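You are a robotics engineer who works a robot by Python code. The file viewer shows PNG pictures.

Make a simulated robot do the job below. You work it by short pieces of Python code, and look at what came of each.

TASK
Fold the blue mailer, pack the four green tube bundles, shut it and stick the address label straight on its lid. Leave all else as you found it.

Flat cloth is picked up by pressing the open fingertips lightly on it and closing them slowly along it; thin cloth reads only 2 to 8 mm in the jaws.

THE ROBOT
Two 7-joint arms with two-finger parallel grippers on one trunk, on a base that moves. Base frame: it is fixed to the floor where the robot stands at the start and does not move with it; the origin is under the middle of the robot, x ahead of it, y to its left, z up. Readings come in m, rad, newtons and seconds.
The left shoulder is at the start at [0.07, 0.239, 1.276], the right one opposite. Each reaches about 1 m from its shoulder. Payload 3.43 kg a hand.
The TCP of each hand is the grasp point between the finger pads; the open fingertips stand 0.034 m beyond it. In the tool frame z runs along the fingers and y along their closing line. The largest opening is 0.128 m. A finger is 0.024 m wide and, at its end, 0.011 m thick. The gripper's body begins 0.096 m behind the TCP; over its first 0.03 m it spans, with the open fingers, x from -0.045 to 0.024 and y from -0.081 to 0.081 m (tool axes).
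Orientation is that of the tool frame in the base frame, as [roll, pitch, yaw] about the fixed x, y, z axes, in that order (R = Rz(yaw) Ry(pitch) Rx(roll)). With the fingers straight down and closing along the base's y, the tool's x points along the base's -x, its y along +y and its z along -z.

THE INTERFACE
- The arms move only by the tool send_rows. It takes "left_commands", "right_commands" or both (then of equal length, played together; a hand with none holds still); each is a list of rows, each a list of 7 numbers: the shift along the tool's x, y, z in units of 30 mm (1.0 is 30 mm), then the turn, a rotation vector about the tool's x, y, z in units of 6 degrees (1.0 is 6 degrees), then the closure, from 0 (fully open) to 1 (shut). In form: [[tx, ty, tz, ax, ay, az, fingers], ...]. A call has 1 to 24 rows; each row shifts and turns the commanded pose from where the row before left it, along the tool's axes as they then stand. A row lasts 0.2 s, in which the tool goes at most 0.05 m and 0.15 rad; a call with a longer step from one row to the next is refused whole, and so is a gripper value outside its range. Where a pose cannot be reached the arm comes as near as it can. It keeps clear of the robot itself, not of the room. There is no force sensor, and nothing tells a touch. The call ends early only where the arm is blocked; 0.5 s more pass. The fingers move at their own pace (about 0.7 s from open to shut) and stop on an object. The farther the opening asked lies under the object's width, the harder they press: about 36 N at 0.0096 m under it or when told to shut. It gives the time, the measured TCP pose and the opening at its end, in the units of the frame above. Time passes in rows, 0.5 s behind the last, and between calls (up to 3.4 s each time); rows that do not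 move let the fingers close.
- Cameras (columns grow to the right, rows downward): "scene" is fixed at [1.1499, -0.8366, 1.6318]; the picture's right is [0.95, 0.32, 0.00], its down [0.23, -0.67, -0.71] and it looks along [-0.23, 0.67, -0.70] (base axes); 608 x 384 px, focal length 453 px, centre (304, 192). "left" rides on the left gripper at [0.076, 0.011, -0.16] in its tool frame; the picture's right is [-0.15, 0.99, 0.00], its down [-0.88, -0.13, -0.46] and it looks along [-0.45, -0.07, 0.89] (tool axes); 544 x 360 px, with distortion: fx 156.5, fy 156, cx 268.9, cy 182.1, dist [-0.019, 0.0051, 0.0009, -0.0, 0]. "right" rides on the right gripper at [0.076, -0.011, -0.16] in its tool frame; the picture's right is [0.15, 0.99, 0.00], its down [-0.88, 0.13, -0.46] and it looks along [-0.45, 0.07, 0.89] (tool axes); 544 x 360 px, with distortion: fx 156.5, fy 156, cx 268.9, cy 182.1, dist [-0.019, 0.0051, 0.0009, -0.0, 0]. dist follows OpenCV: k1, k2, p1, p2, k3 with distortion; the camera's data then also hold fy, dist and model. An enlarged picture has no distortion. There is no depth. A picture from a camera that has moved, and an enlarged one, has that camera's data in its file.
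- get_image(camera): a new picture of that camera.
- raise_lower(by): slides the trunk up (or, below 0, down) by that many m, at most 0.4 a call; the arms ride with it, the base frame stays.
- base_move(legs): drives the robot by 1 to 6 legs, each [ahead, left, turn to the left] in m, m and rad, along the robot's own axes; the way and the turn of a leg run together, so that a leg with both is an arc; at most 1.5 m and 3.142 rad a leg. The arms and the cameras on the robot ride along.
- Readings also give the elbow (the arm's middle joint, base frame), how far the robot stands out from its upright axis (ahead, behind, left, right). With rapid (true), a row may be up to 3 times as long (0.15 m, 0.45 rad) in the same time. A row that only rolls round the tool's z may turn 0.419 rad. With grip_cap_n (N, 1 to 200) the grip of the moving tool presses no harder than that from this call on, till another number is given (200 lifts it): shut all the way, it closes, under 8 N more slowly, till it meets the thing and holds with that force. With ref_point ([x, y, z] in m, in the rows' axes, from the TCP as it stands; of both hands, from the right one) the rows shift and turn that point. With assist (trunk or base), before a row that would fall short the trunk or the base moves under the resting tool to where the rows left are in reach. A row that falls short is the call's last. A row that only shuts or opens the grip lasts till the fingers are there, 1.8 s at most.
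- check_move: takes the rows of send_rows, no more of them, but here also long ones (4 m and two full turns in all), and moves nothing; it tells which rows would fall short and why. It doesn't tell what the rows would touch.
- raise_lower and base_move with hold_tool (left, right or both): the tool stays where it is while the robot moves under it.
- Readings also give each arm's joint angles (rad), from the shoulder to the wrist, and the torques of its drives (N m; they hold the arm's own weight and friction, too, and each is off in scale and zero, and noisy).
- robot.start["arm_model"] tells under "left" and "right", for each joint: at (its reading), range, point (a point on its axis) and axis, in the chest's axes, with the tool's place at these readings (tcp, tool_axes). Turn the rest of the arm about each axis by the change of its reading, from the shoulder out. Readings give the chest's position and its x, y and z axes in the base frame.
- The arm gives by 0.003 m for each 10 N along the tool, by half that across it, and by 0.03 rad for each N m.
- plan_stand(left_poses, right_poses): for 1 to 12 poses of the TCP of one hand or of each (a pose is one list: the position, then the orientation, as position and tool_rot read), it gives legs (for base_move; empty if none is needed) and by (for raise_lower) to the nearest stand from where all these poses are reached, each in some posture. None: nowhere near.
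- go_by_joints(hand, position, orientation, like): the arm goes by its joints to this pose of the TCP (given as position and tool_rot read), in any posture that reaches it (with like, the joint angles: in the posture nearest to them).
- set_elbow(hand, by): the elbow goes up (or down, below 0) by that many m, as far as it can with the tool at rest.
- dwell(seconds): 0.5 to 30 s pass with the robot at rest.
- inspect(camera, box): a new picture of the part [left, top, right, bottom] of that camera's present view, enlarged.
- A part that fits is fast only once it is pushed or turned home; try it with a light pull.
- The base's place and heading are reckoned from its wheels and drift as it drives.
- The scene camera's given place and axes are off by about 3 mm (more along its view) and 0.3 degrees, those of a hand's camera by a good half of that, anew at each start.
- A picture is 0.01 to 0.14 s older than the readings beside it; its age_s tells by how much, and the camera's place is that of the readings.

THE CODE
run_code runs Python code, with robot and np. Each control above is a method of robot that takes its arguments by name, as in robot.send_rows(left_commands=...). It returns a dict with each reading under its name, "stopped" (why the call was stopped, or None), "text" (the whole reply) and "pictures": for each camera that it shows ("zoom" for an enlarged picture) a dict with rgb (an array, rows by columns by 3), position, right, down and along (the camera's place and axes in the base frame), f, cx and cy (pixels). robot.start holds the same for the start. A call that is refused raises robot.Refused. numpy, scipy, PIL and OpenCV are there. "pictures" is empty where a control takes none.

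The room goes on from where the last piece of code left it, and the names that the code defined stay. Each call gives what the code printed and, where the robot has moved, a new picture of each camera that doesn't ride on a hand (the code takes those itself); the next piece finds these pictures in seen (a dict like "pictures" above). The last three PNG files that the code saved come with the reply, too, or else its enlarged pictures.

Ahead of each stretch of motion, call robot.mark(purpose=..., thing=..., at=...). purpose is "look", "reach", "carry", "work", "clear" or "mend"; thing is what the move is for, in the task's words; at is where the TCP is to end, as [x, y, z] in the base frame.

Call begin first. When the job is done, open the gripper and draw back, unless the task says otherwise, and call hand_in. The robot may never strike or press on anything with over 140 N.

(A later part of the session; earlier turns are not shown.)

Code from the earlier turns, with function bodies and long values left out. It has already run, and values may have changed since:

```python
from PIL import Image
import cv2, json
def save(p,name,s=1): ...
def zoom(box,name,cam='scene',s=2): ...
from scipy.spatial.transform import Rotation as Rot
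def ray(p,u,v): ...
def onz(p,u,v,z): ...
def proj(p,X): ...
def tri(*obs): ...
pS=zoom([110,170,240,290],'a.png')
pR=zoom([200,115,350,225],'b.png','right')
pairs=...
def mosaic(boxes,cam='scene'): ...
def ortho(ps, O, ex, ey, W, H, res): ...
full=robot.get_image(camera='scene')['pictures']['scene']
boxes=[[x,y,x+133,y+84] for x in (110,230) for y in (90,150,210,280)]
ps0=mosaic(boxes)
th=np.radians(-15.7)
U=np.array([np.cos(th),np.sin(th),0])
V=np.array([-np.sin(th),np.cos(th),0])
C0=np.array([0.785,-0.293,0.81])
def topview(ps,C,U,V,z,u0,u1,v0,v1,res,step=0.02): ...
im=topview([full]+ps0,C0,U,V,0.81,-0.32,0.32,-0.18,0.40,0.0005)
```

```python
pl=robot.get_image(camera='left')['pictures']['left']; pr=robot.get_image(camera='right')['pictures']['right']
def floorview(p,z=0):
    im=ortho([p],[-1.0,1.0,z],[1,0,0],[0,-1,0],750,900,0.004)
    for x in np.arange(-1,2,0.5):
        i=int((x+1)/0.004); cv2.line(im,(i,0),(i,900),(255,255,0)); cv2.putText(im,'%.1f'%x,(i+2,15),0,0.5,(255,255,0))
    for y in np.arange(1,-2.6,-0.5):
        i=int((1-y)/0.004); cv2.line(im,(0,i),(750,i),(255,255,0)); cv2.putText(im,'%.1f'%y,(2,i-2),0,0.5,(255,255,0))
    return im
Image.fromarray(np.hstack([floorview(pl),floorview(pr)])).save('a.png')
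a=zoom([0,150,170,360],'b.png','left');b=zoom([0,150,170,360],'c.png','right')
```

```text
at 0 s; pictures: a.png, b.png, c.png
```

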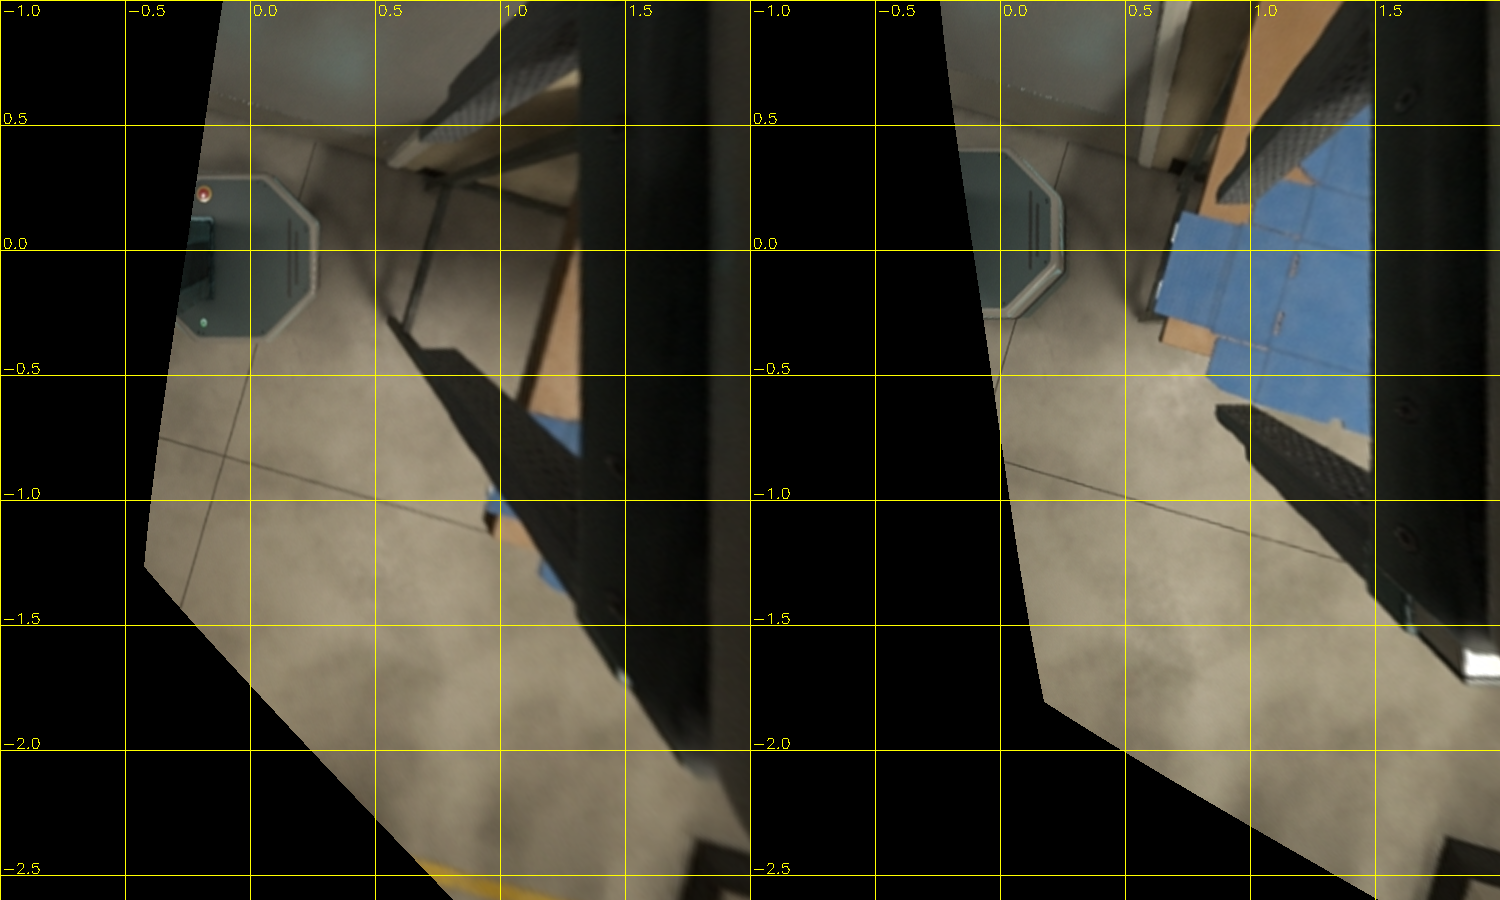

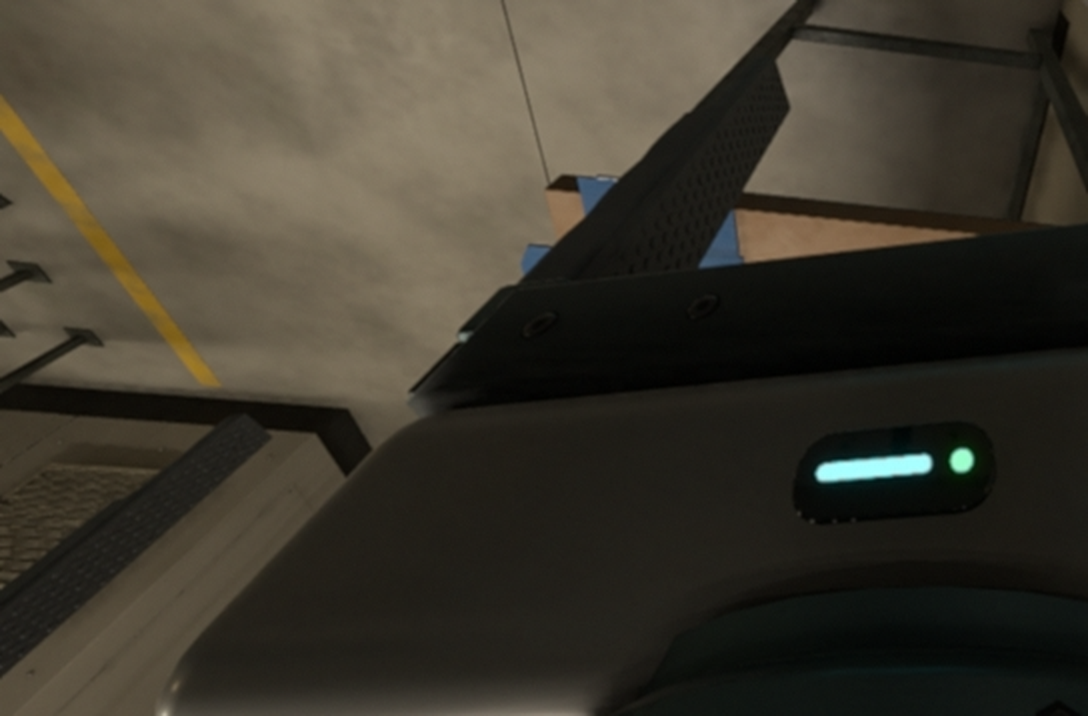

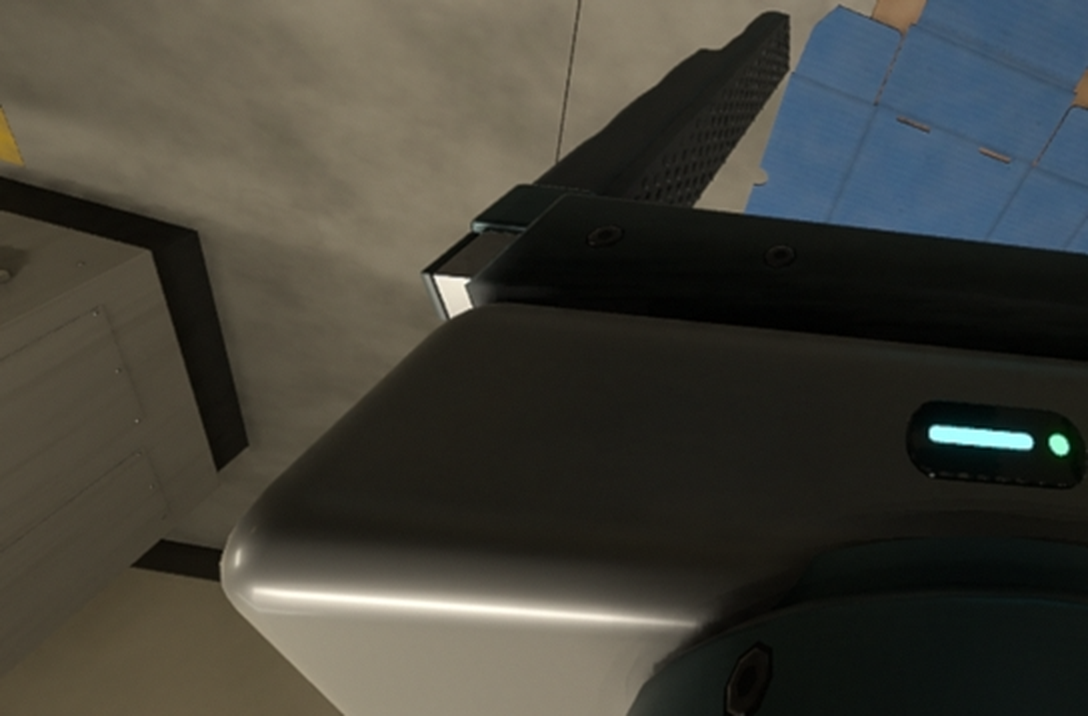

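```python
AM=robot.start['arm_model']
def fk(side,q,full=False):
    m=AM[side]; R=np.eye(3); t=np.zeros(3); pts=[];axs=[]
    for i in range(7):
        a=np.array(m['axis'][i]);a=a/np.linalg.norm(a);p=np.array(m['point'][i])
        pts.append(R@p+t);axs.append(R@a)
        Ri=Rot.from_rotvec(a*(q[i]-m['at'][i])).as_matrix()
        t=R@(p-Ri@p)+t; R=R@Ri
    P=R@np.array(m['tcp'])+t; Rt=R@Rot.from_matrix(np.array(m['tool_axes']).T).as_matrix()
    return (P,Rt,np.array(pts),np.array(axs)) if full else (P,Rt)
def ik(side,P,Rt,q0,it=150,center=0.02):
    rg=np.array(AM[side]['range']); q=np.array(q0,float); mid=rg.mean(1); half=(rg[:,1]-rg[:,0])/2
    for k in range(it):
        p,R,pts,axs=fk(side,q,True)
        e=np.r_[P-p,0.3*Rot.from_matrix(Rt@R.T).as_rotvec()]
        J=np.vstack([np.cross(axs,p-pts).T,0.3*axs.T])
        Ji=J.T@np.linalg.inv(J@J.T+1e-4*np.eye(6))
        dq=Ji@e
        if k<it-15: dq+=(np.eye(7)-Ji@J)@(-center*5*((q-mid)/half)**5)
        n=np.abs(dq).max()
        if n>0.2: dq*=0.2/n
        q=np.clip(q+dq,rg[:,0],rg[:,1])
    p,R=fk(side,q); err=np.linalg.norm(P-p)+0.3*np.linalg.norm(Rot.from_matrix(Rt@R.T).as_rotvec())
    return q,err,np.min(np.minimum(q-rg[:,0],rg[:,1]-q))
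def unit(a): a=np.array(a,float); return a/np.linalg.norm(a)
def Rzx(z,x):
    z=unit(z); x=np.array(x,float); x=unit(x-z*(x@z)); return np.c_[x,np.cross(z,x),z]
# table frame (u,v,z) -> chest frame for a stand (ur,vr,hz)
Tc=np.array([[0,1,0],[-1,0,0],[0,0,1.]])
def test(side,tip,z,x,ur,vr,hz):
    R=Rzx(z,x); P=np.array(tip)-0.034*R[:,2]
    q,err,mg=ik(side,Tc@(P-np.array([ur,vr,hz-0.81])),Tc@R,AM[side]['at'])
    el=Tc.T@fk(side,q,True)[2][3]+np.array([ur,vr,hz-0.81])
    return q,err,mg,el
poses={'R drag0':('right',[0.03,-0.02,0],[0,1,-1],[0,-1,0]),'R hold':('right',[-0.135,-0.08,0],[0,1,-1],[0,-1,0]),'R vert':('right',[-0.115,-0.04,0],[0,0,-1],[0,-1,0]),
'R side':('right',[0.07,-0.125,-0.02],[0,1,-0.8],[0,-1,0]),'R strad':('right',[-0.05,-0.06,0.02],[0,0,-1],[0,-1,0]),
'L lid':('left',[-0.26,0.11,-0.02],[1,0.15,0],[0,-1,0]),'L lid2':('left',[-0.26,0,0.06],[1,0,-0.6],[0,-1,0]),'L front':('left',[-0.23,-0.2,-0.02],[0,1,-0.8],[0,-1,0]),'L strad':('left',[-0.28,-0.06,0.02],[0,0,-1],[0,-1,0])}
for st in [(-0.165,-0.60,1.276),(-0.165,-0.62,1.2),(-0.2,-0.58,1.276)]:
    print(st)
    for k,(s,tip,z,x) in poses.items():
        q,err,mg,el=test(s,tip,z,x,*st); print('  ',k,np.round(q,2),round(err,4),round(mg,2),np.round(el,2))
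a=zoom([20,40,150,200],'a.png')
```

```text
(-0.165, -0.6, 1.276)
   R drag0 [ 1.18  0.74 -1.98  2.16 -2.86  1.35 -1.29] 0.0892 0.0 [ 0.34 -0.23  0.33]
   R hold [ 1.36  0.17 -2.26  2.13 -2.81  1.63 -0.82] 0.0 0.06 [ 0.12 -0.12  0.36]
   R vert [ 1.33  0.36 -1.77  1.68 -1.83  1.31 -1.77] 0.0 0.69 [ 0.2  -0.14  0.36]
   R side [-0.37  0.19 -0.15  2.37 -2.86  1.12 -2.88] 0.1892 0.0 [ 0.15 -0.65  0.06]
   R strad [ 1.35  0.53 -1.76  1.84 -1.84  1.34 -1.78] 0.0 0.67 [ 0.26 -0.16  0.38]
   L lid [ 0.9   0.18 -1.78  0.07  0.29  1.56  2.46] 0.0194 0.03 [-0.45 -0.2   0.2 ]
   L lid2 [ 0.69  0.68 -0.85  1.52  1.86 -1.1   0.35] 0.0 0.91 [-0.65 -0.3   0.21]
   L front [-0.11  0.33 -1.03  2.29 -0.69 -1.47  0.97] 0.0 0.22 [-0.52 -0.56  0.05]
   L strad [ 1.29  0.53 -1.68  1.84  1.27 -1.4   1.34] 0.0 0.61 [-0.59 -0.16  0.36]
(-0.165, -0.62, 1.2)
   R drag0 [ 1.14  0.8  -1.69  2.24 -2.86  1.42 -1.53] 0.0048 0.0 [ 0.36 -0.26  0.25]
   R hold [ 1.5   0.2  -2.17  2.23 -2.66  1.63 -0.86] 0.0 0.2 [ 0.13 -0.13  0.35]
   R vert [ 1.47  0.37 -1.76  1.69 -1.69  1.36 -1.8 ] 0.0 0.65 [ 0.2  -0.15  0.35]
   R side [ 0.55  0.95 -1.34  2.51 -2.86  1.55 -1.7 ] 0.2289 0.0 [ 0.4  -0.4   0.16]
   R strad [ 1.5   0.53 -1.75  1.84 -1.69  1.38 -1.81] 0.0 0.63 [ 0.26 -0.17  0.36]
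   L lid [ 1.01  0.38 -1.67  0.51  0.18  1.33  2.52] 0.0 0.48 [-0.54 -0.21  0.17]
   L lid2 [ 0.81  0.7  -0.86  1.56  1.89 -1.14  0.47] 0.0 0.87 [-0.66 -0.29  0.17]
   L front [-0.05  0.23 -0.97  2.45 -0.63 -1.66  0.76] 0.0 0.06 [-0.48 -0.55 -0.03]
   L strad [ 1.46  0.53 -1.7   1.84  1.43 -1.42  1.33] 0.0 0.59 [-0.59 -0.17  0.34]
(-0.2, -0.58, 1.276)
   R drag0 [ 0.87  0.88 -1.61  2.23 -2.86  1.34 -1.56] 0.1195 0.0 [ 0.35 -0.29  0.27]
   R hold [ 1.36  0.22 -2.32  2.22 -2.86  1.66 -0.78] 0.0021 0.0 [ 0.11 -0.11  0.36]
   R vert [ 1.32  0.46 -1.77  1.78 -1.86  1.32 -1.75] 0.0 0.68 [ 0.2  -0.13  0.36]
   R side [-0.43  0.11  0.03  2.36 -2.86  1.04 -3.  ] 0.1209 0.0 [ 0.09 -0.66  0.07]
   R strad [ 1.33  0.62 -1.75  1.93 -1.87  1.35 -1.79] 0.0 0.59 [ 0.26 -0.16  0.37]
   L lid [ 0.87  0.26 -1.57  0.34  0.1   1.38  2.43] 0.0 0.3 [-0.52 -0.19  0.2 ]
   L lid2 [ 0.69  0.68 -0.92  1.61  1.82 -1.    0.43] 0.0 0.91 [-0.69 -0.28  0.21]
   L front [-0.19  0.22 -1.04  2.26 -0.79 -1.45  0.92] 0.0 0.26 [-0.51 -0.58  0.05]
   L strad [ 1.29  0.46 -1.7   1.87  1.26 -1.41  1.44] 0.0 0.6 [-0.6  -0.13  0.36]
at 0 s; pictures: a.png
```

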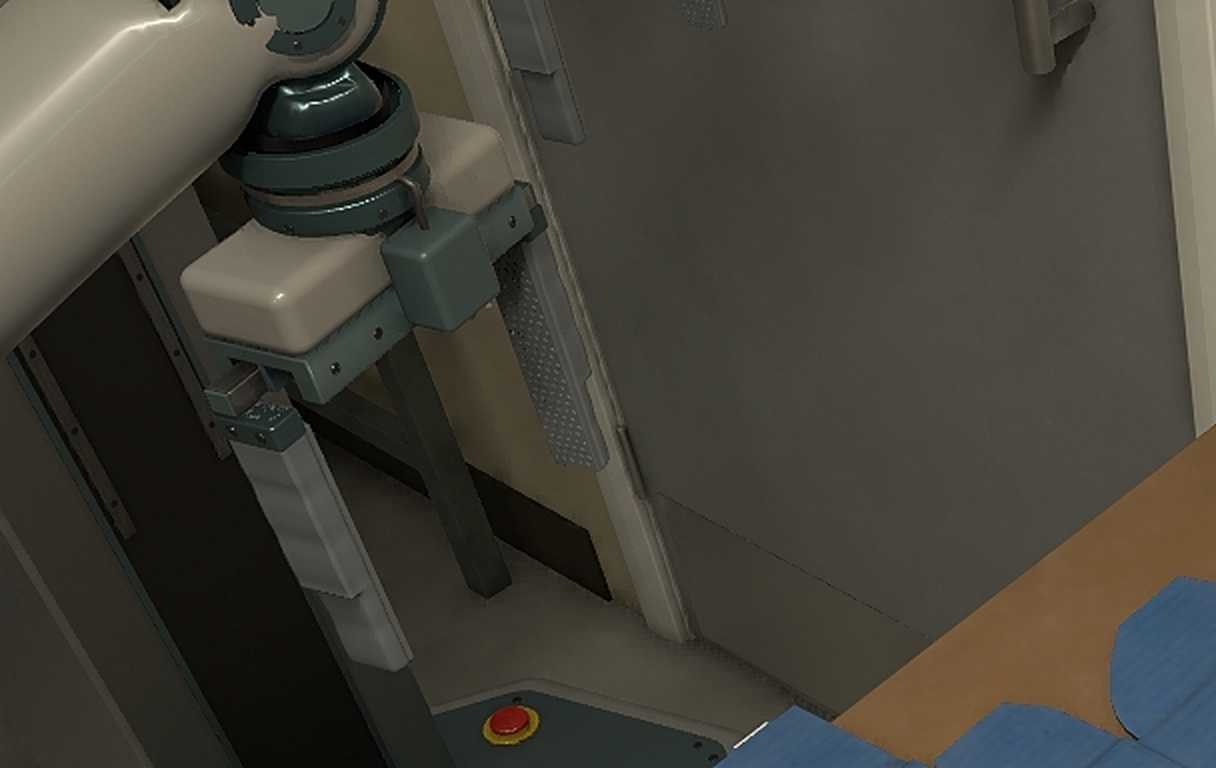

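```python
def test(side,tip,z,x,ur,vr,hz,q0=None):
    R=Rzx(z,x); P=np.array(tip)-0.034*R[:,2]
    q,err,mg=ik(side,Tc@(P-np.array([ur,vr,hz-0.81])),Tc@R,AM[side]['at'] if q0 is None else q0)
    el=Tc.T@fk(side,q,True)[2][3]+np.array([ur,vr,hz-0.81])
    return q,err,mg,el
qf=[1.0,0.6,-1.2,2.0,1.0,-1.4,1.1]
poses.update({'R drag0 y':('right',[0.02,0,0],[-0.4,1,-1.2],[0,0,-1]),'R hold y':('right',[-0.145,-0.06,0],[-0.4,1,-1],[0,0,-1]),'R side y':('right',[0.05,-0.125,-0.02],[-0.5,1,-0.8],[0,0,-1]),'R bundle':('right',[0.38,-0.045,0.0],[0,0,-1],[0.9,-0.3,0])})
for st in [(-0.14,-0.62,1.25),(-0.14,-0.62,1.3)]:
    print(st)
    for k,(s,tip,z,x) in poses.items():
        for q0 in ([None,qf] if s=='right' else [None]):
            q,err,mg,el=test(s,tip,z,x,*st,q0); print('  ',k,'flip' if q0 else '    ',np.round(q,2),round(err,4),round(mg,2),np.round(el,2))
```

```text
(-0.14, -0.62, 1.25)
   R drag0      [ 1.24  0.68 -1.96  2.15 -2.86  1.37 -1.3 ] 0.0411 0.0 [ 0.34 -0.22  0.32]
   R drag0 flip [ 0.66  0.68 -1.21  2.15  0.11 -1.46  1.28] 0.0 0.37 [ 0.35 -0.33  0.17]
   R hold      [ 1.42  0.13 -2.22  2.1  -2.72  1.6  -0.84] 0.0 0.15 [ 0.13 -0.13  0.36]
   R hold flip [ 0.5   0.25 -1.19  2.1  -0.17 -1.76  1.16] 0.0 0.25 [ 0.18 -0.34  0.08]
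   R vert      [ 1.38  0.3  -1.77  1.6  -1.76  1.33 -1.8 ] 0.0 0.68 [ 0.19 -0.14  0.36]
   R vert flip [ 1.31  0.31 -1.66  1.6   1.32 -1.41  1.32] 0.0 0.59 [ 0.2  -0.15  0.33]
   R side      [ 1.07  0.79 -2.09  2.43 -2.86  1.63 -1.22] 0.2564 0.0 [ 0.38 -0.28  0.27]
   R side flip [ 0.2   0.78 -1.02  2.35 -0.27 -1.39  1.22] 0.0 0.17 [ 0.38 -0.47  0.13]
   R strad      [ 1.41  0.46 -1.76  1.78 -1.77  1.35 -1.79] 0.0 0.66 [ 0.26 -0.16  0.37]
   R strad flip [ 1.34  0.47 -1.67  1.78  1.33 -1.42  1.33] 0.0 0.59 [ 0.26 -0.17  0.35]
   L lid      [ 0.95  0.24 -1.82  0.12  0.33  1.56  2.49] 0.0231 0.09 [-0.45 -0.21  0.19]
   L lid2      [ 0.73  0.69 -0.81  1.47  1.89 -1.17  0.34] 0.0 0.84 [-0.63 -0.31  0.2 ]
   L front      [-0.04  0.38 -1.01  2.37 -0.6  -1.54  0.95] 0.0 0.14 [-0.51 -0.55  0.03]
   L strad      [ 1.34  0.58 -1.67  1.82  1.33 -1.4   1.27] 0.0 0.6 [-0.59 -0.19  0.35]
   R drag0 y      [ 0.87  0.82 -1.38  2.06 -2.75  1.05 -2.12] 0.0 0.12 [ 0.39 -0.31  0.24]
   R drag0 y flip [ 0.73  0.8  -1.19  2.06  0.41 -1.09  0.9 ] 0.0 0.45 [ 0.38 -0.33  0.21]
   R hold y      [ 1.27  0.39 -2.05  2.13 -2.86  1.32 -1.36] 0.0719 0.0 [ 0.23 -0.17  0.31]
   R hold y flip [ 0.64  0.45 -1.28  2.12  0.05 -1.39  1.04] 0.0 0.39 [ 0.26 -0.31  0.13]
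   R side y      [-0.19  0.66 -0.39  2.28 -2.86  0.86 -2.84] 0.0034 0.0 [ 0.35 -0.59  0.09]
   R side y flip [ 0.29  1.01 -1.12  2.29 -0.14 -0.82  1.09] 0.0 0.23 [ 0.45 -0.47  0.2 ]
   R bundle      [ 1.42  1.12 -1.83  1.5  -1.61  1.17 -3.  ] 0.2968 0.0 [ 0.47 -0.34  0.4 ]
   R bundle flip [ 1.09  1.12 -1.35  1.5   1.38 -1.35 -0.87] 0.0 0.66 [ 0.47 -0.36  0.35]
(-0.14, -0.62, 1.3)
   R drag0      [ 1.28  0.6  -2.15  2.05 -2.86  1.3  -1.14] 0.0764 0.0 [ 0.32 -0.21  0.37]
   R drag0 flip [ 0.53  0.65 -1.15  2.04  0.02 -1.36  1.24] 0.0 0.47 [ 0.33 -0.36  0.19]
   R hold      [ 1.32  0.12 -2.25  2.   -2.8   1.56 -0.85] 0.0 0.06 [ 0.13 -0.14  0.37]
   R hold flip [ 0.36  0.23 -1.1   2.   -0.28 -1.6   1.09] 0.0 0.4 [ 0.17 -0.39  0.1 ]
   R vert      [ 1.29  0.28 -1.77  1.54 -1.83  1.29 -1.83] 0.0 0.69 [ 0.19 -0.15  0.37]
   R vert flip [ 1.2   0.3  -1.63  1.54  1.22 -1.4   1.28] 0.0 0.61 [ 0.19 -0.16  0.34]
   R side      [ 0.99  0.77 -2.1   2.33 -2.86  1.58 -1.19] 0.2937 0.0 [ 0.38 -0.29  0.3 ]
   R side flip [ 0.15  0.76 -1.03  2.22 -0.34 -1.27  1.27] 0.0 0.29 [ 0.37 -0.49  0.17]
   R strad      [ 1.31  0.45 -1.76  1.72 -1.85  1.31 -1.82] 0.0 0.7 [ 0.26 -0.17  0.39]
   R strad flip [ 1.23  0.46 -1.64  1.72  1.23 -1.4   1.29] 0.0 0.6 [ 0.26 -0.18  0.36]
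   L lid      [ 0.9   0.21 -2.07  0.07  0.58  1.57  2.44] 0.0554 0.03 [-0.44 -0.23  0.21]
   L lid2      [ 0.67  0.64 -0.79  1.37  1.87 -1.18  0.23] 0.0 0.83 [-0.62 -0.31  0.22]
   L front      [-0.01  0.44 -1.09  2.24 -0.62 -1.45  1.11] 0.0 0.27 [-0.54 -0.54  0.09]
   L strad      [ 1.23  0.56 -1.65  1.76  1.24 -1.38  1.24] 0.0 0.63 [-0.58 -0.2   0.36]
   R drag0 y      [ 0.74  0.79 -1.32  1.97 -2.82  0.98 -2.16] 0.0 0.04 [ 0.38 -0.33  0.26]
   R drag0 y flip [ 0.64  0.76 -1.18  1.97  0.34 -1.01  0.87] 0.0 0.54 [ 0.37 -0.35  0.23]
   R hold y      [ 1.28  0.32 -2.2   2.03 -2.86  1.26 -1.21] 0.1108 0.0 [ 0.21 -0.16  0.36]
   R hold y flip [ 0.53  0.43 -1.24  2.02 -0.02 -1.27  1.  ] 0.0 0.49 [ 0.25 -0.34  0.15]
   R side y      [-0.24  0.59 -0.37  2.16 -2.86  0.74 -2.94] 0.0024 0.0 [ 0.33 -0.61  0.13]
   R side y flip [ 0.22  0.96 -1.11  2.16 -0.24 -0.73  1.12] 0.0 0.36 [ 0.43 -0.48  0.23]
   R bundle      [ 1.36  1.07 -1.89  1.43 -1.61  1.06 -3.  ] 0.301 0.0 [ 0.46 -0.33  0.43]
   R bundle flip [ 0.99  1.08 -1.31  1.43  1.34 -1.28 -0.9 ] 0.0 0.72 [ 0.46 -0.36  0.37]
at 0 s; pictures: none, as the robot has not moved
```

```python
tgt=C0+(-0.16)*U+(-0.58)*V; D=tgt[:2]-np.array([0.0024,-0.0014]); turn=th+np.pi/2
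L=np.linalg.norm(D)*(turn/2)/np.sin(turn/2); a=np.arctan2(D[1],D[0])-turn/2
leg=[float(L*np.cos(a)),float(L*np.sin(a)),float(turn)]; print(tgt,leg)
endR=tgt+0.524*V+0.286*U
robot.mark(purpose='reach',thing='blue mailer',at=[float(endR[0]),float(endR[1]),1.052])
r=robot.base_move(legs=[leg]); print(r['text'])
def cams(s=2):
    out={}
    for c in ['left','right']:
        out[c]=robot.get_image(camera=c)['pictures'][c]; save(out[c],c+'.png',s)
    return out
cc=cams()
```

```text
[ 0.474  -0.8081  0.81  ] [-0.11943348691276234, -0.9961155257684324, 1.2967796342317868]
t: 5.1
left_position: [0.4592, -0.437, 1.0546]
left_tool_rot: [3.138, -0.002, -1.786]
left_grip_width: 0.1279
left_joint angles: [2.328, 0.211, -2.33, 2.508, 1.695, -0.684, 1.941]
left_joint torques: [17.3, 2.41, 3.19, 1.41, -0.4, 0.14, 0.03]
left_elbow: [0.2571, -0.3517, 1.5525]
right_position: [0.8649, -0.348, 1.052]
right_tool_rot: [3.138, -0.004, -1.785]
right_grip_width: 0.1281
right_joint angles: [1.082, 0.836, -0.86, 2.075, -1.71, 2.009, -2.051]
right_joint torques: [19.37, 4.7, 9.59, 0.99, 0.05, -0.08, -0.07]
right_elbow: [1.0777, -0.5703, 1.1519]
trunk travel left (down, up): [-0.756, 0.184]
robot x, y, heading: [0.476, -0.7978, 1.355]
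stands out: [0.579, 0.299, 0.389, 0.628]
chest position: [0.4773, -0.7946, 1.2761]
chest axes: [[0.2136, 0.9769, -0.0038], [-0.9769, 0.2136, 0.0026], [0.0033, 0.0031, 1.0]]
cut short: leg 1
at 5 s; pictures: scene, left.png, right.png
```

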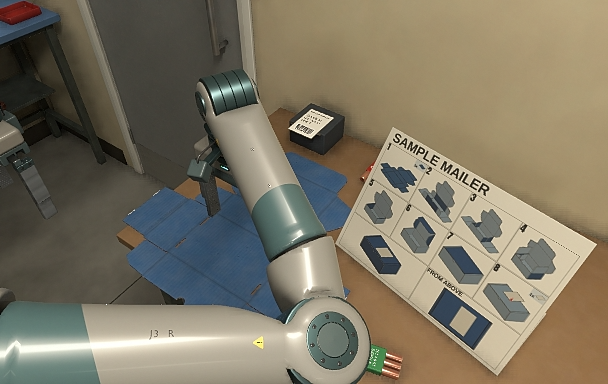

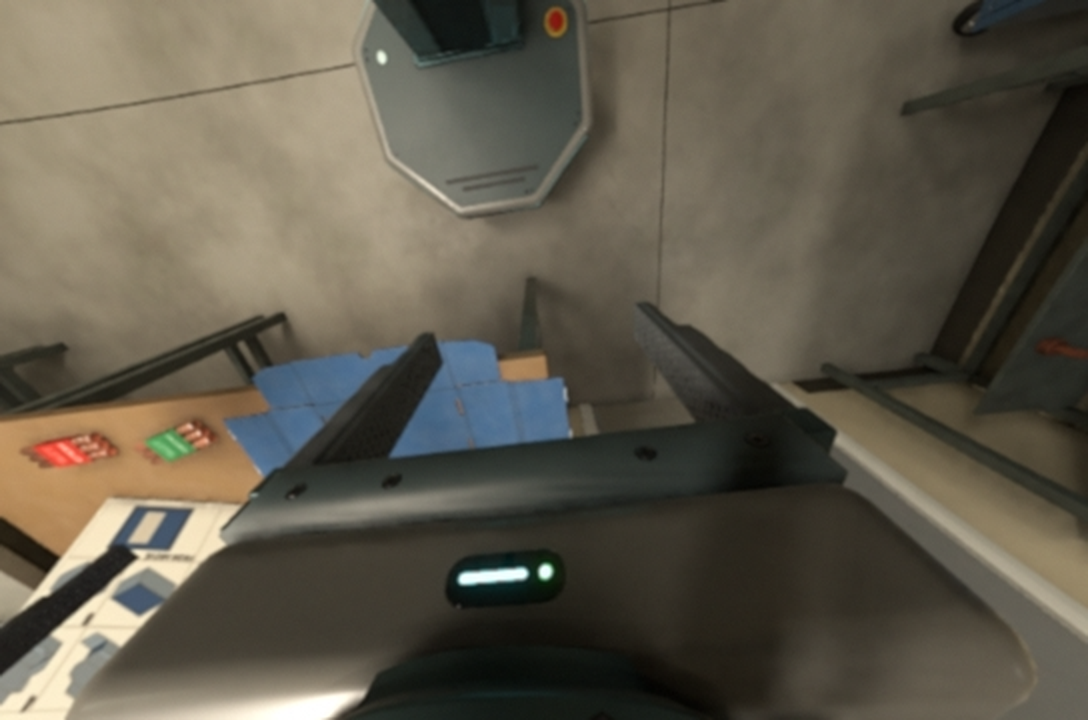

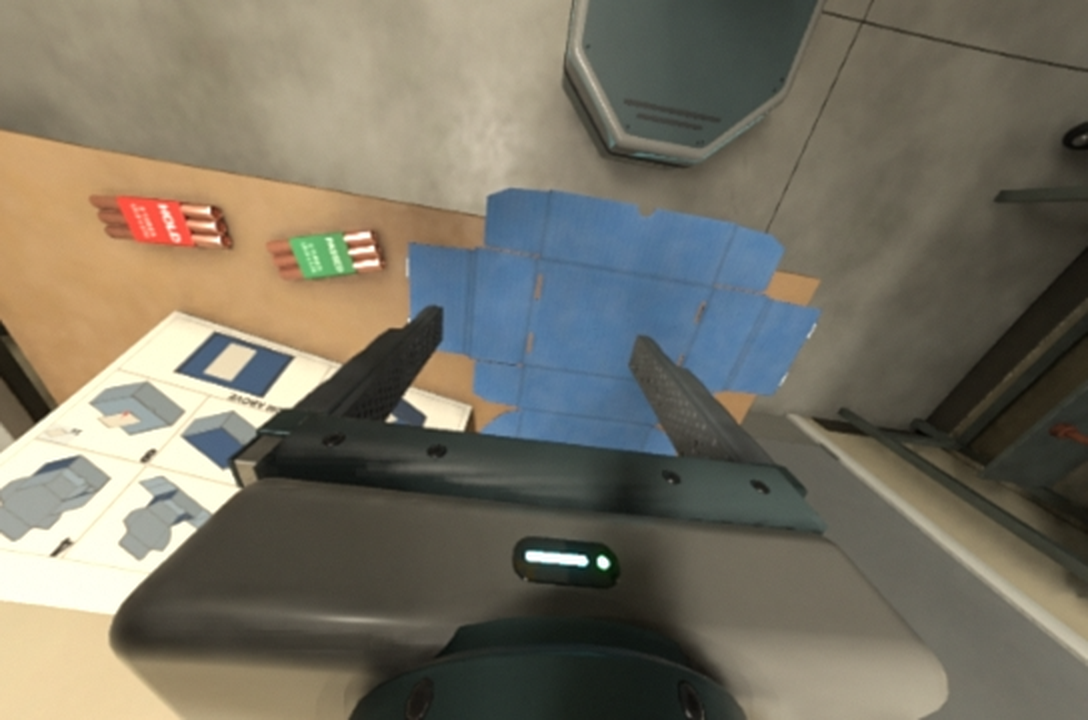

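```python
print(r['stopped'], {k:v for k,v in r.items() if k not in('pictures','text') and 'left' not in k and 'right' not in k})
st=r
pR=zoom([195,80,415,225],'a.png','right')
pL=zoom([105,130,295,250],'b.png','left')
```

```text
None {'stopped': None, 't': 5.1, 'robot x, y, heading': [0.476, -0.7978, 1.355], 'stands out': [0.579, 0.299, 0.389, 0.628], 'chest position': [0.4773, -0.7946, 1.2761], 'chest axes': [[0.2136, 0.9769, -0.0038], [-0.9769, 0.2136, 0.0026], [0.0033, 0.0031, 1.0]], 'cut short': 'leg 1'}
at 5 s; pictures: a.png, b.png
```

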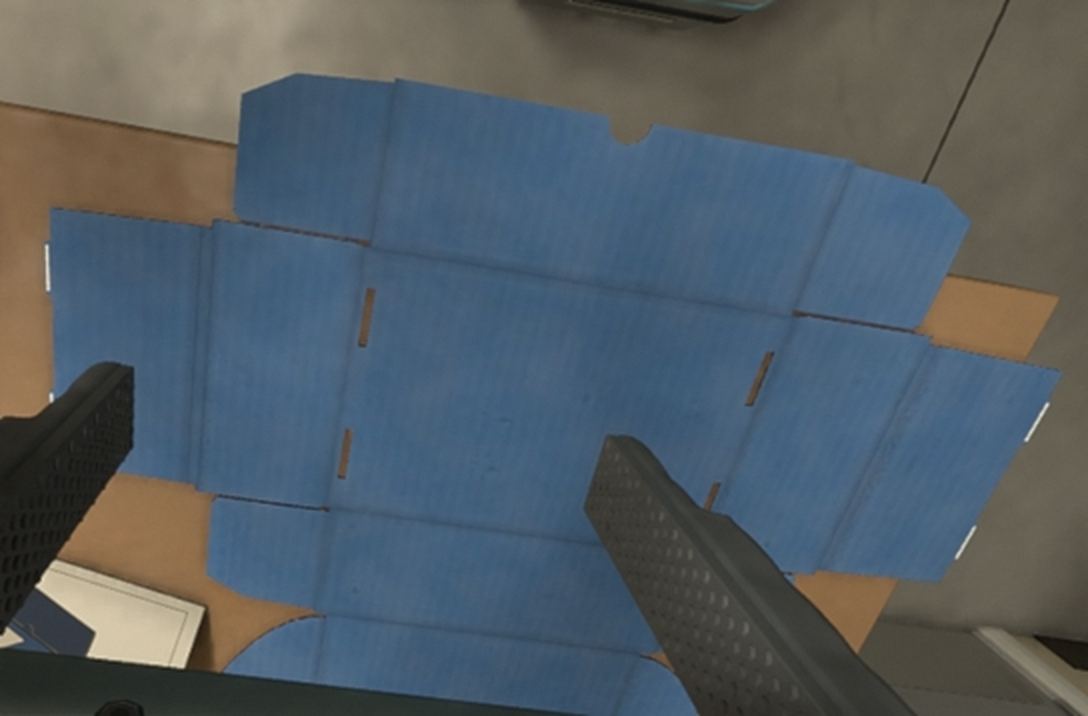

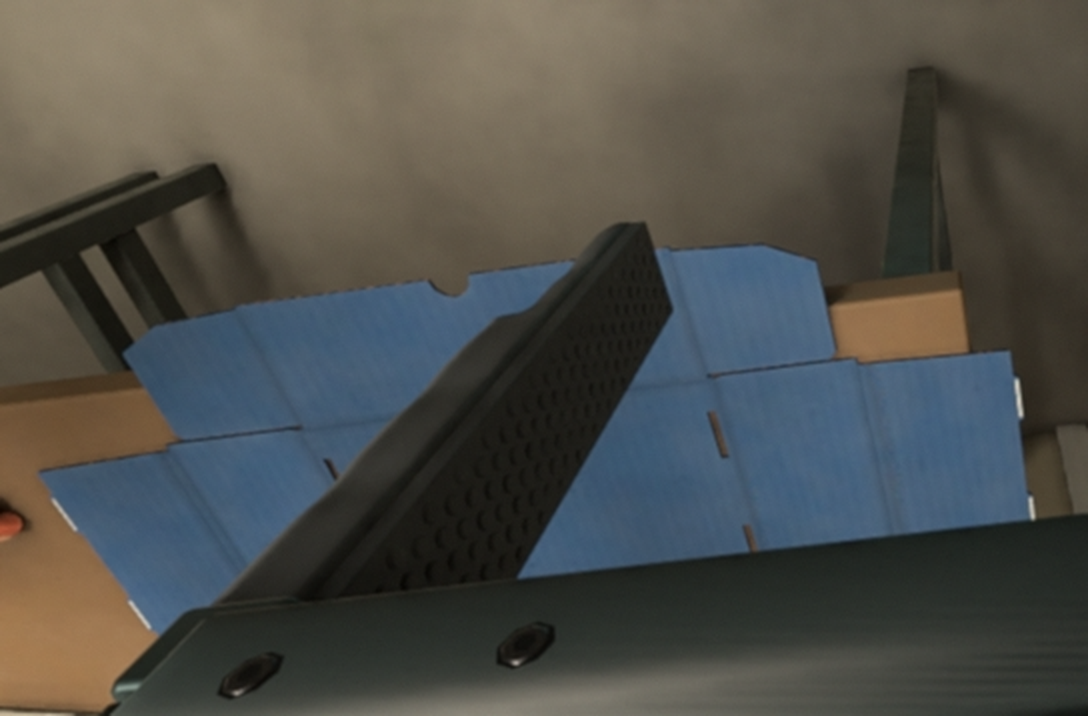

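```python
from scipy.optimize import least_squares
pts={ # (u,v) mm, R px, L px
 'iwR_f':((278,-71),(51,209),(41,471)),'iwL_f':((-279,-71),(1061,369),(1010,351)),
 'bR':((114.5,-78),(369,243),(300,428)),'bL':((-115.5,-78.5),(794,314),(708,376)),
 'earL':((-187,-136),(970,222),(818,262)),'earR':((187,-136),(242,94),(123,353)),
 'slotL':((-112,-40.5),(760,379),(719,435)),'owL':((-196.5,-78.5),(932,337),(856,358)),'owR':((196.5,-78),(214,220),(168,446)),
 'corner':((-254,-110),(1059,297),(962,288))}
XX=[];MM=[]
for k,(m,a,b) in pts.items():
    X,e=tri((pR,a[0]/2,a[1]/2),(pL,b[0]/2,b[1]/2)); print(k,X,e, np.round([(X-C0)@U*1000,(X-C0)@V*1000],1),m); XX.append(X);MM.append(m)
XX=np.array(XX);MM=np.array(MM)/1000
def res(x):
    c,s=np.cos(x[2]),np.sin(x[2]); return (x[:2]+x[3]*MM@np.array([[c,s],[-s,c]])-XX[:,:2]).ravel()
o=least_squares(res,[*C0[:2],th,1]); print(o.x,np.degrees(o.x[2]),np.abs(o.fun).max())
```

```text
iwR_f [ 1.0179 -0.3987  0.8061] [0.0036, 0.0036] [252.8 -38.7] (278, -71)
iwL_f [ 0.4787 -0.2751  0.7994] [0.0008, 0.0008] [-299.7  -65.7] (-279, -71)
bR [ 0.8607 -0.3713  0.8073] [0.0028, 0.0028] [ 94.1 -54.9] (114.5, -78)
bL [ 0.6365 -0.3192  0.8034] [0.0026, 0.0026] [-135.8  -65.4] (-115.5, -78.5)
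earL [ 0.5537 -0.3591  0.8004] [0.002, 0.002] [-204.8 -126.2] (-187, -136)
earR [ 0.9159 -0.4426  0.807 ] [0.0039, 0.0039] [ 166.5 -108.6] (187, -136)
slotL [ 0.6486 -0.2834  0.8037] [0.0019, 0.0019] [-133.9  -27.7] (-112, -40.5)
owL [ 0.5577 -0.3003  0.8012] [0.0021, 0.0021] [-216.9  -68.5] (-196.5, -78.5)
owR [ 0.9374 -0.3876  0.8071] [0.0029, 0.0029] [172.3 -49.8] (196.5, -78)
corner [ 0.4905 -0.3162  0.795 ] [0.0023, 0.0023] [-277.3 -102. ] (-254, -110)
[ 0.7652 -0.2685 -0.2276  0.9959] -13.039710203502437 0.0035297307802614752
at 5 s; pictures: none, as the robot has not moved
```

```python
obsR=[((278,-71),(51,209)),((-279,-71),(1061,369)),((114.5,-78),(369,243)),((-115.5,-78.5),(794,314)),((-187,-136),(970,222)),((187,-136),(242,94)),((-112,-40.5),(760,379)),((111.3,-40.5),(367,318)),((111.3,39.7),(345,454)),((-196.5,-78.5),(932,337)),((196.5,-78),(214,220)),((-279,69.5),(938,581)),((114.5,77),(328,510)),((196.5,76.5),(197,490)),((115.5,-153.5),(396,78)),((-115,-154),(853,160)),((186,135),(208,575))]
obsL=[(m,b) for k,(m,a,b) in pts.items() if k!='corner']
def fitpose(p,obs,free_tilt=False):
    M=np.array([[*m,0] for m,_ in obs])/1000; px=np.array([a for _,a in obs])/2
    def res(x):
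        R=Rot.from_euler('xyz',[x[4],x[5],x[3]] if free_tilt else [0,0,x[3]]).as_matrix(); return (proj(p,x[:3]+M@R.T)-px).ravel()
    o=least_squares(res,[0.765,-0.268,0.805,-0.227]+([0,0] if free_tilt else [])); return o.x,np.sqrt((o.fun**2).mean())
for n,p,ob in(('R',pR,obsR),('L',pL,obsL)):
    for ft in(False,True):
        x,e=fitpose(p,ob,ft); print(n,x[:3],np.degrees(x[3:]),e)
for s in('left','right'):
    P,Rt=fk(s,st[s+'_joint angles']); CA=np.array(st['chest axes']).T
    print(s,st['chest position']+CA@P,st[s+'_position'])
```

```text
R [ 0.7644 -0.265   0.7993] [-12.6994] 0.675418294609848
R [ 0.7641 -0.2651  0.7999] [-12.7395   0.2334  -0.2717] 0.6238633726061067
L [ 0.7655 -0.2717  0.8056] [-12.7179] 0.7451026355440071
L [ 0.7645 -0.2724  0.8067] [-12.5389  -0.428    0.3954] 0.6844190803965223
left [ 0.4573 -0.4407  1.0568] [0.4592, -0.437, 1.0546]
right [ 0.8626 -0.3514  1.0544] [0.8649, -0.348, 1.052]
at 5 s; pictures: none, as the robot has not moved
```

```python
from scipy.spatial.transform import Slerp
from scipy.interpolate import PchipInterpolator, CubicSpline
def Rz(a): return Rot.from_euler('z',a).as_matrix()
def Rx(a): return Rot.from_euler('x',a).as_matrix()
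def Ry(a): return Rot.from_euler('y',a).as_matrix()
rad=np.radians; deg=np.degrees
FR={'R':Rz(rad(-12.7)),'O':np.array([0.765,-0.2685,0.803])}   # table frame in wheel frame
FS={'R':Rz(th),'O':C0.copy()}                                  # table frame in the scene camera's frame
def toB(p): return FR['O']+FR['R']@np.array(p,float)
def toT(p): return FR['R'].T@(np.array(p,float)-FR['O'])
def picT(p,cam):
    F=FS if cam=='scene' else FR; q=dict(p)
    q['position']=F['R'].T@(np.array(p['position'])-F['O'])
    for k in('right','down','along'): q[k]=F['R'].T@np.array(p[k])
    return q
def shot(cam,box=None,name=None,s=2):
    p=robot.get_image(camera=cam)['pictures'][cam] if box is None else robot.inspect(camera=cam,box=[int(b) for b in box])['pictures']['zoom']
    if name: save(p,name,s)
    return picT(p,cam)
def meas(side,s=None):
    s=s or st; R=FR['R'].T@Rot.from_euler('xyz',s[side+'_tool_rot']).as_matrix()
    return toT(s[side+'_position'])+0.034*R[:,2],R
CMD={}
def sync(side): t,R=meas(side); CMD[side]=[t,R,CMD[side][2] if side in CMD else 0.128]
sync('left');sync('right')
def report(sides=('left','right')):
    for s in sides:
        t,R=meas(s); c=CMD[s]
        print(s,'tip',np.round(t*1000,1),'dev',np.round((t-c[0])*1000,1),'rot',np.round(deg(Rot.from_matrix(R@c[1].T).as_rotvec()),2),'w',st[s+'_grip_width'],'q',np.round(st[s+'_joint angles'],2),'el',np.round(toT(st[s+'_elbow']),2))
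    print('t',st['t'],'chest z',st['chest position'][2],st['stopped'],{k:v for k,v in st.items() if k not in robot.start})
def path(side,wps,v=0.04,w=0.135,n=None,start=None,ease=True):
    """wps: list of (tip,R or None,opening or None[,speed]); returns per-row poses through them on a smooth curve"""
    cur=start or CMD[side]; P=[np.array(cur[0])];Rs=[cur[1]];G=[cur[2]];d=[0]
    for wp in wps:
        P.append(np.array(wp[0],float)); Rs.append(Rs[-1] if len(wp)<2 or wp[1] is None else wp[1]); G.append(G[-1] if len(wp)<3 or wp[2] is None else wp[2])
        vv=wp[3] if len(wp)>3 else v
        tcp=lambda i:P[i]-0.034*Rs[i][:,2]
        d.append(d[-1]+max(np.linalg.norm(tcp(-1)-tcp(-2))/vv,Rot.from_matrix(Rs[-1]@Rs[-2].T).magnitude()/w,abs(G[-1]-G[-2])/0.035,0.05))
    d=np.array(d); fp=PchipInterpolator(d,np.array(P)); sl=Slerp(d,Rot.from_matrix(np.array(Rs)))
    N=n or max(1,int(np.ceil(d[-1]+(1 if ease else 0))))
    while True:
        wts=np.ones(N)
        if ease and N>2: wts[0]=wts[-1]=0.5
        s=np.clip(np.cumsum(wts)/wts.sum()*d[-1],0,d[-1])
        out=[[fp(x),sl(x).as_matrix(),float(np.interp(x,d,G))] for x in s]
        rr=np.array(torows(out,cur))
        if np.linalg.norm(rr[:,:3],axis=1).max()*0.03<0.049 and np.linalg.norm(rr[:,3:6],axis=1).max()*rad(6)<0.148: return out
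        N+=1
def torows(poses,cur):
    rows=[];p0=cur[0]-0.034*cur[1][:,2];R0=cur[1]
    for t,R,g in poses:
        p=t-0.034*R[:,2]
        rows.append([*map(float,R0.T@(p-p0)/0.03),*map(float,Rot.from_matrix(R0.T@R).as_rotvec()/rad(6)),float(np.clip(1-g/0.128,0,1))]);p0=p;R0=R
    return rows
def pad(a,b):
    if a and b:
        n=max(len(a),len(b)); a=a+[a[-1]]*(n-len(a)); b=b+[b[-1]]*(n-len(b))
    return a,b
def check(L=None,R=None):
    L,R=pad(L,R); kw={}
    def thin(a): 
        k=int(np.ceil(len(a)/24)); return a[::-1][::k][::-1]
    if L: kw['left_commands']=torows(thin(L),CMD['left'])
    if R: kw['right_commands']=torows(thin(R),CMD['right'])
    print(robot.check_move(**kw)['text'])
def go(L=None,R=None,quiet=False,**kw):
    global st
    L,R=pad(L,R); n=len(L or R); k=int(np.ceil(n/24)); m=int(np.ceil(n/k))
    for i in range(0,n,m):
        a=dict(kw)
        if L: a['left_commands']=torows(L[i:i+m],CMD['left'])
        if R: a['right_commands']=torows(R[i:i+m],CMD['right'])
        st=robot.send_rows(**a)
        if L: CMD['left']=list(L[i:i+m][-1])
        if R: CMD['right']=list(R[i:i+m][-1])
        if st['stopped'] or 'short' in st['text']: print('!!',st['text']); report(); return False
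    if not quiet: report()
    return True
def mark(purpose,thing,pose):
    robot.mark(purpose=purpose,thing=thing,at=[float(x) for x in toB(np.array(pose[0])-0.034*pose[1][:,2])])
def chestT():
    return toT(st['chest position']),FR['R'].T@np.array(st['chest axes']).T
def ikT(side,tip,R,q0=None,dz=0,**kw):
    c,A=chestT(); c=c+[0,0,dz]
    q,e,mg=ik(side,A.T@(np.array(tip)-0.034*R[:,2]-c),A.T@R,st[side+'_joint angles'] if q0 is None else q0,**kw)
    return q,e,mg,c+A@fk(side,q,True)[2][3]
def ikpath(side,poses,dz=0,q0=None,every=3):
    q=q0
    for i,(t,R,g) in enumerate(poses):
        q,e,mg,el=ikT(side,t,R,q,dz,it=25,center=0.01)
        if i%every==0 or i==len(poses)-1 or e>0.002: print(i,np.round(q,2),round(e,4),round(mg,2),np.round(el,2))
    return q
# ---- box model (mm) ----
def mir(P): return [(-a,b) for a,b in P]
_ear=[(115,79),(184,79),(187,82),(187,136),(162,148),(115,151)]
_flap=[(107,155),(120,158),(140,171),(160,193),(176,219),(176,270),(107,294)]
PAN={'base':(None,None,[(-118,-76.5),(118,-76.5),(118,76.5),(-118,76.5)]),
 'front':('base',((0,-76.5),(-1,0)),[(-115,-76.5),(115,-76.5),(115,-154),(-115,-154)]),
 'back':('base',((0,76.5),(1,0)),[(-115,76.5),(115,76.5),(115,153),(-115,153)]),
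 'lid':('back',((0,153),(1,0)),[(-107,153),(107,153),(107,301),(-107,301)]),
 'tuck':('lid',((0,301),(1,0)),[(-102,301),(102,301),(102,352),(96,366),(82,372),(-82,372),(-96,366),(-102,352)])}
for s_,sg in(('R',1),('L',-1)):
    f=(lambda P:P) if sg>0 else mir
    PAN['eb'+s_]=('back',((115*sg,0),(0,-sg)),f(_ear)); PAN['ef'+s_]=('front',((115*sg,0),(0,-sg)),f([(a,-b) for a,b in _ear]))
    PAN['fl'+s_]=('lid',((107*sg,0),(0,-sg)),f(_flap))
    PAN['ow'+s_]=('base',((118*sg,0),(0,-sg)),f([(118,-77.5),(196.5,-77.5),(196.5,77),(118,77)]))
    PAN['top'+s_]=('ow'+s_,((196.5*sg,0),(0,-sg)),f([(196.5,-74),(202,-74),(202,73),(196.5,73)]))
    PAN['iw'+s_]=('top'+s_,((202*sg,0),(0,-sg)),f([(202,-74),(278.5,-71),(278.5,70),(202,73)]))
BOX={'c':np.array([0,0,0.]),'yaw':0.,**{k:0. for k in PAN if k!='base'}}
def panT(k,B):
    if k=='base': return Rz(rad(B['yaw']))@Ry(rad(B.get('ry',0)))@Rx(rad(B.get('rx',0))),np.array(B['c'],float)
    R,t=panT(PAN[k][0],B); (a,b),(c,d)=PAN[k][1]; p=np.array([a,b,0])/1000
    Rk=Rot.from_rotvec(np.array([c,d,0.])*rad(B[k])).as_matrix(); return R@Rk,t+R@(p-Rk@p)
def bpt(k,a,b,B=None,n=0):
    R,t=panT(k,B or BOX); return t+R@np.array([a,b,n])/1000
def poly(k,B): 
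    R,t=panT(k,B); return t+np.array([[a,b,0] for a,b in PAN[k][2]])/1000@R.T
def overlay(p,name,B=None,s=2,keys=None):
    B=B or BOX; im=np.array(Image.fromarray(p['rgb'].astype(np.uint8)).resize((p['rgb'].shape[1]*s,p['rgb'].shape[0]*s),Image.LANCZOS))
    for k in keys or PAN:
        Q=poly(k,B); Q=np.vstack([np.linspace(Q[i],Q[(i+1)%len(Q)],12) for i in range(len(Q))])
        Xc=Q-p['position']; zz=Xc@p['along']; ok=(zz>0.02)&(np.hypot(Xc@p['right'],Xc@p['down'])<2.3*zz); uv=proj(p,Q)*s
        for i in range(len(Q)-1):
            if ok[i] and ok[i+1]: cv2.line(im,tuple(int(x*16) for x in uv[i]-.5),tuple(int(x*16) for x in uv[i+1]-.5),(255,255,0),1,cv2.LINE_AA,4)
    Image.fromarray(im).save(name)
_S={}
for k in PAN:
    Q=np.array(PAN[k][2],np.float32); g=np.array([(a,b) for a in np.arange(Q[:,0].min(),Q[:,0].max(),6) for b in np.arange(Q[:,1].min(),Q[:,1].max(),6) if cv2.pointPolygonTest(Q,(float(a),float(b)),False)>=0])
    e=np.vstack([np.linspace(Q[i],Q[(i+1)%len(Q)],40) for i in range(len(Q))]); g=np.vstack([g,e]); _S[k]=np.c_[g,np.zeros(len(g))]/1000
def gboxes(g):
    h=g/2; B={}
    for n,sg in(('f+',1),('f-',-1)):
        B[n+'tip']=([-.012,min(sg*h,sg*(h+.011)),0],[.012,max(sg*h,sg*(h+.011)),.034]); B[n]=([-.012,min(sg*h,sg*(h+.017)),-.096],[.012,max(sg*h,sg*(h+.017)),0])
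    B['body']=([-.03,-.081,-.155],[.03,.081,-.096]);B['motor']=([-.047,-.025,-.14],[0,.025,-.096]);B['wrist']=([-.05,-.05,-.29],[.05,.05,-.155]);B['cam']=([.04,-.03,-.185],[.095,.03,-.145])
    return B
def bdist(X,pose):
    t,R,g=pose; Y=(X-(t-0.034*R[:,2]))@R; o={}
    for n,(lo,hi) in gboxes(g).items():
        d=np.maximum(np.array(lo)-Y,Y-np.array(hi)); o[n]=float((np.linalg.norm(np.maximum(d,0),axis=1)+np.minimum(d.max(1),0)).min())
    return o
def gpts(pose):
    t,R,g=pose; X=[]
    for lo,hi in gboxes(g).values():
        a=[np.linspace(lo[i],hi[i],max(2,int((hi[i]-lo[i])/0.012)+1)) for i in range(3)]; X.append(np.array(np.meshgrid(*a)).reshape(3,-1).T)
    return np.vstack(X)@R.T+t-0.034*R[:,2]
def clear(pose,B=None,lim=0.006,other=None):
    B=B or BOX; out=[]
    for k in PAN:
        R,t=panT(k,B); d=bdist(_S[k]@R.T+t,pose); n=min(d,key=d.get)
        if d[n]<lim: out.append((k,n,round(d[n]*1000,1)))
    X=gpts(pose); d=np.maximum([-0.254,-0.112,-0.032]-X,X-[1.2,0.53,-0.002]); d=(np.linalg.norm(np.maximum(d,0),axis=1)+np.minimum(d.max(1),0)).min()
    if d<lim: out.append(('table',round(d*1000,1)))
    if other is not None:
        d=bdist(gpts(other),pose); n=min(d,key=d.get)
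        if d[n]<0.03: out.append(('hand',n,round(d[n]*1000,1)))
    return out
report(); print(chestT())
Rhold=Rzx([-0.12,1,-0.9],[0,0,-1])
print(ikT('right',[0.02,-0.05,0.12],Rhold,qf)); print(ikT('right',[0.02,0.0,0.0],Rhold,qf));print(ikT('right',[0.02,0.0,0.0],Rhold,qf,dz=-0.08));print(ikT('right',[-0.145,-0.06,0.0],Rhold,qf,dz=-0.08))
overlay(shot('right'),'a.png')
```

```text
left tip [-261.4 -231.7  217.6] dev [0. 0. 0.] rot [0. 0. 0.] w 0.1279 q [ 2.33  0.21 -2.33  2.51  1.7  -0.68  1.94] el [-0.48 -0.19  0.75]
right tip [114.8 -55.7 215. ] dev [0. 0. 0.] rot [0. 0. 0.] w 0.1281 q [ 1.08  0.84 -0.86  2.08 -1.71  2.01 -2.05] el [ 0.37 -0.23  0.35]
t 5.1 chest z 1.2761 None {'cut short': 'leg 1'}
(array([-0.165 , -0.5765,  0.4731]), array([[-0.0064, -1.    ,  0.0025],
       [ 1.    , -0.0064,  0.0037],
       [-0.0038,  0.0026,  1.    ]]))
(array([ 0.7168,  0.8572, -1.2476,  2.506 ,  0.1407, -1.5668,  1.2935]), np.float64(4.73193429771362e-16), np.float64(0.0073006602498852935), array([ 0.3746, -0.3003,  0.2503]))
(array([ 0.4719,  0.7711, -1.1254,  2.1551, -0.0182, -1.2396,  1.1834]), np.float64(7.702288040621588e-16), np.float64(0.35815410241397094), array([ 0.3486, -0.3463,  0.1871]))
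(array([ 0.6636,  0.8222, -1.1888,  2.3134,  0.1306, -1.4027,  1.2238]), np.float64(4.0988935753233946e-16), np.float64(0.19988453264883654), array([ 0.3642, -0.3049,  0.1529]))
(array([ 0.4791,  0.3233, -1.1514,  2.3006, -0.1718, -1.7828,  1.0383]), np.float64(4.3065390205982784e-16), np.float64(0.21269709129767111), array([ 0.1787, -0.3056,  0.0301]))
at 5 s; pictures: a.png
```

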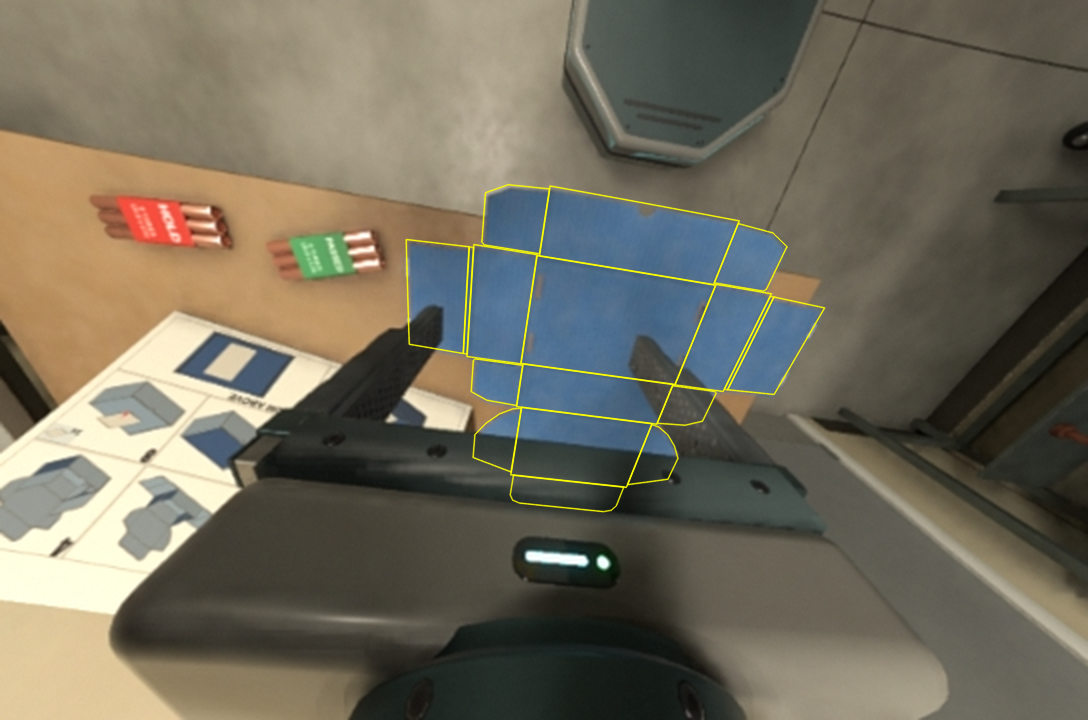

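```python
Rhold=Rzx([-0.05,1,-0.9],[0,0,-1])
def byjoints(side,tip,R,q0):
    global st
    q,e,mg,el=ikT(side,tip,R,q0); print(q,e,mg,el)
    st=robot.go_by_joints(hand=side,position=[float(x) for x in toB(np.array(tip)-0.034*R[:,2])],orientation=[float(x) for x in Rot.from_matrix(FR['R']@R).as_euler('xyz')],like=[float(x) for x in q])
    CMD[side]=[np.array(tip,float),R,CMD[side][2]]; report()
tp=[0.02,0.005,0.085]
mark('reach','blue mailer',[[0.02,0.005,0],Rhold])
byjoints('right',tp,Rhold,qf)
pR=shot('right',name='a.png'); overlay(pR,'b.png')
```

```text
[ 0.6989  0.7871 -1.2106  2.3079  0.1258 -1.488   1.2807] 2.289768055393329e-16 0.20541449981297966 [ 0.3528 -0.2905  0.2319]
left tip [-262.1 -231.3  219.2] dev [-0.7  0.3  1.6] rot [ 0.   -0.11 -0.11] w 0.1279 q [ 2.33  0.21 -2.33  2.51  1.7  -0.68  1.94] el [-0.48 -0.19  0.75]
right tip [19.5  3.9 84. ] dev [-0.5 -1.1 -1. ] rot [-0.09 -0.1  -0.02] w 0.1281 q [ 0.65  0.78 -1.15  2.32  0.12 -1.5   1.24] el [ 0.35 -0.3   0.22]
t 12.0 chest z 1.2751 None {}
at 12 s; pictures: scene, a.png, b.png
```

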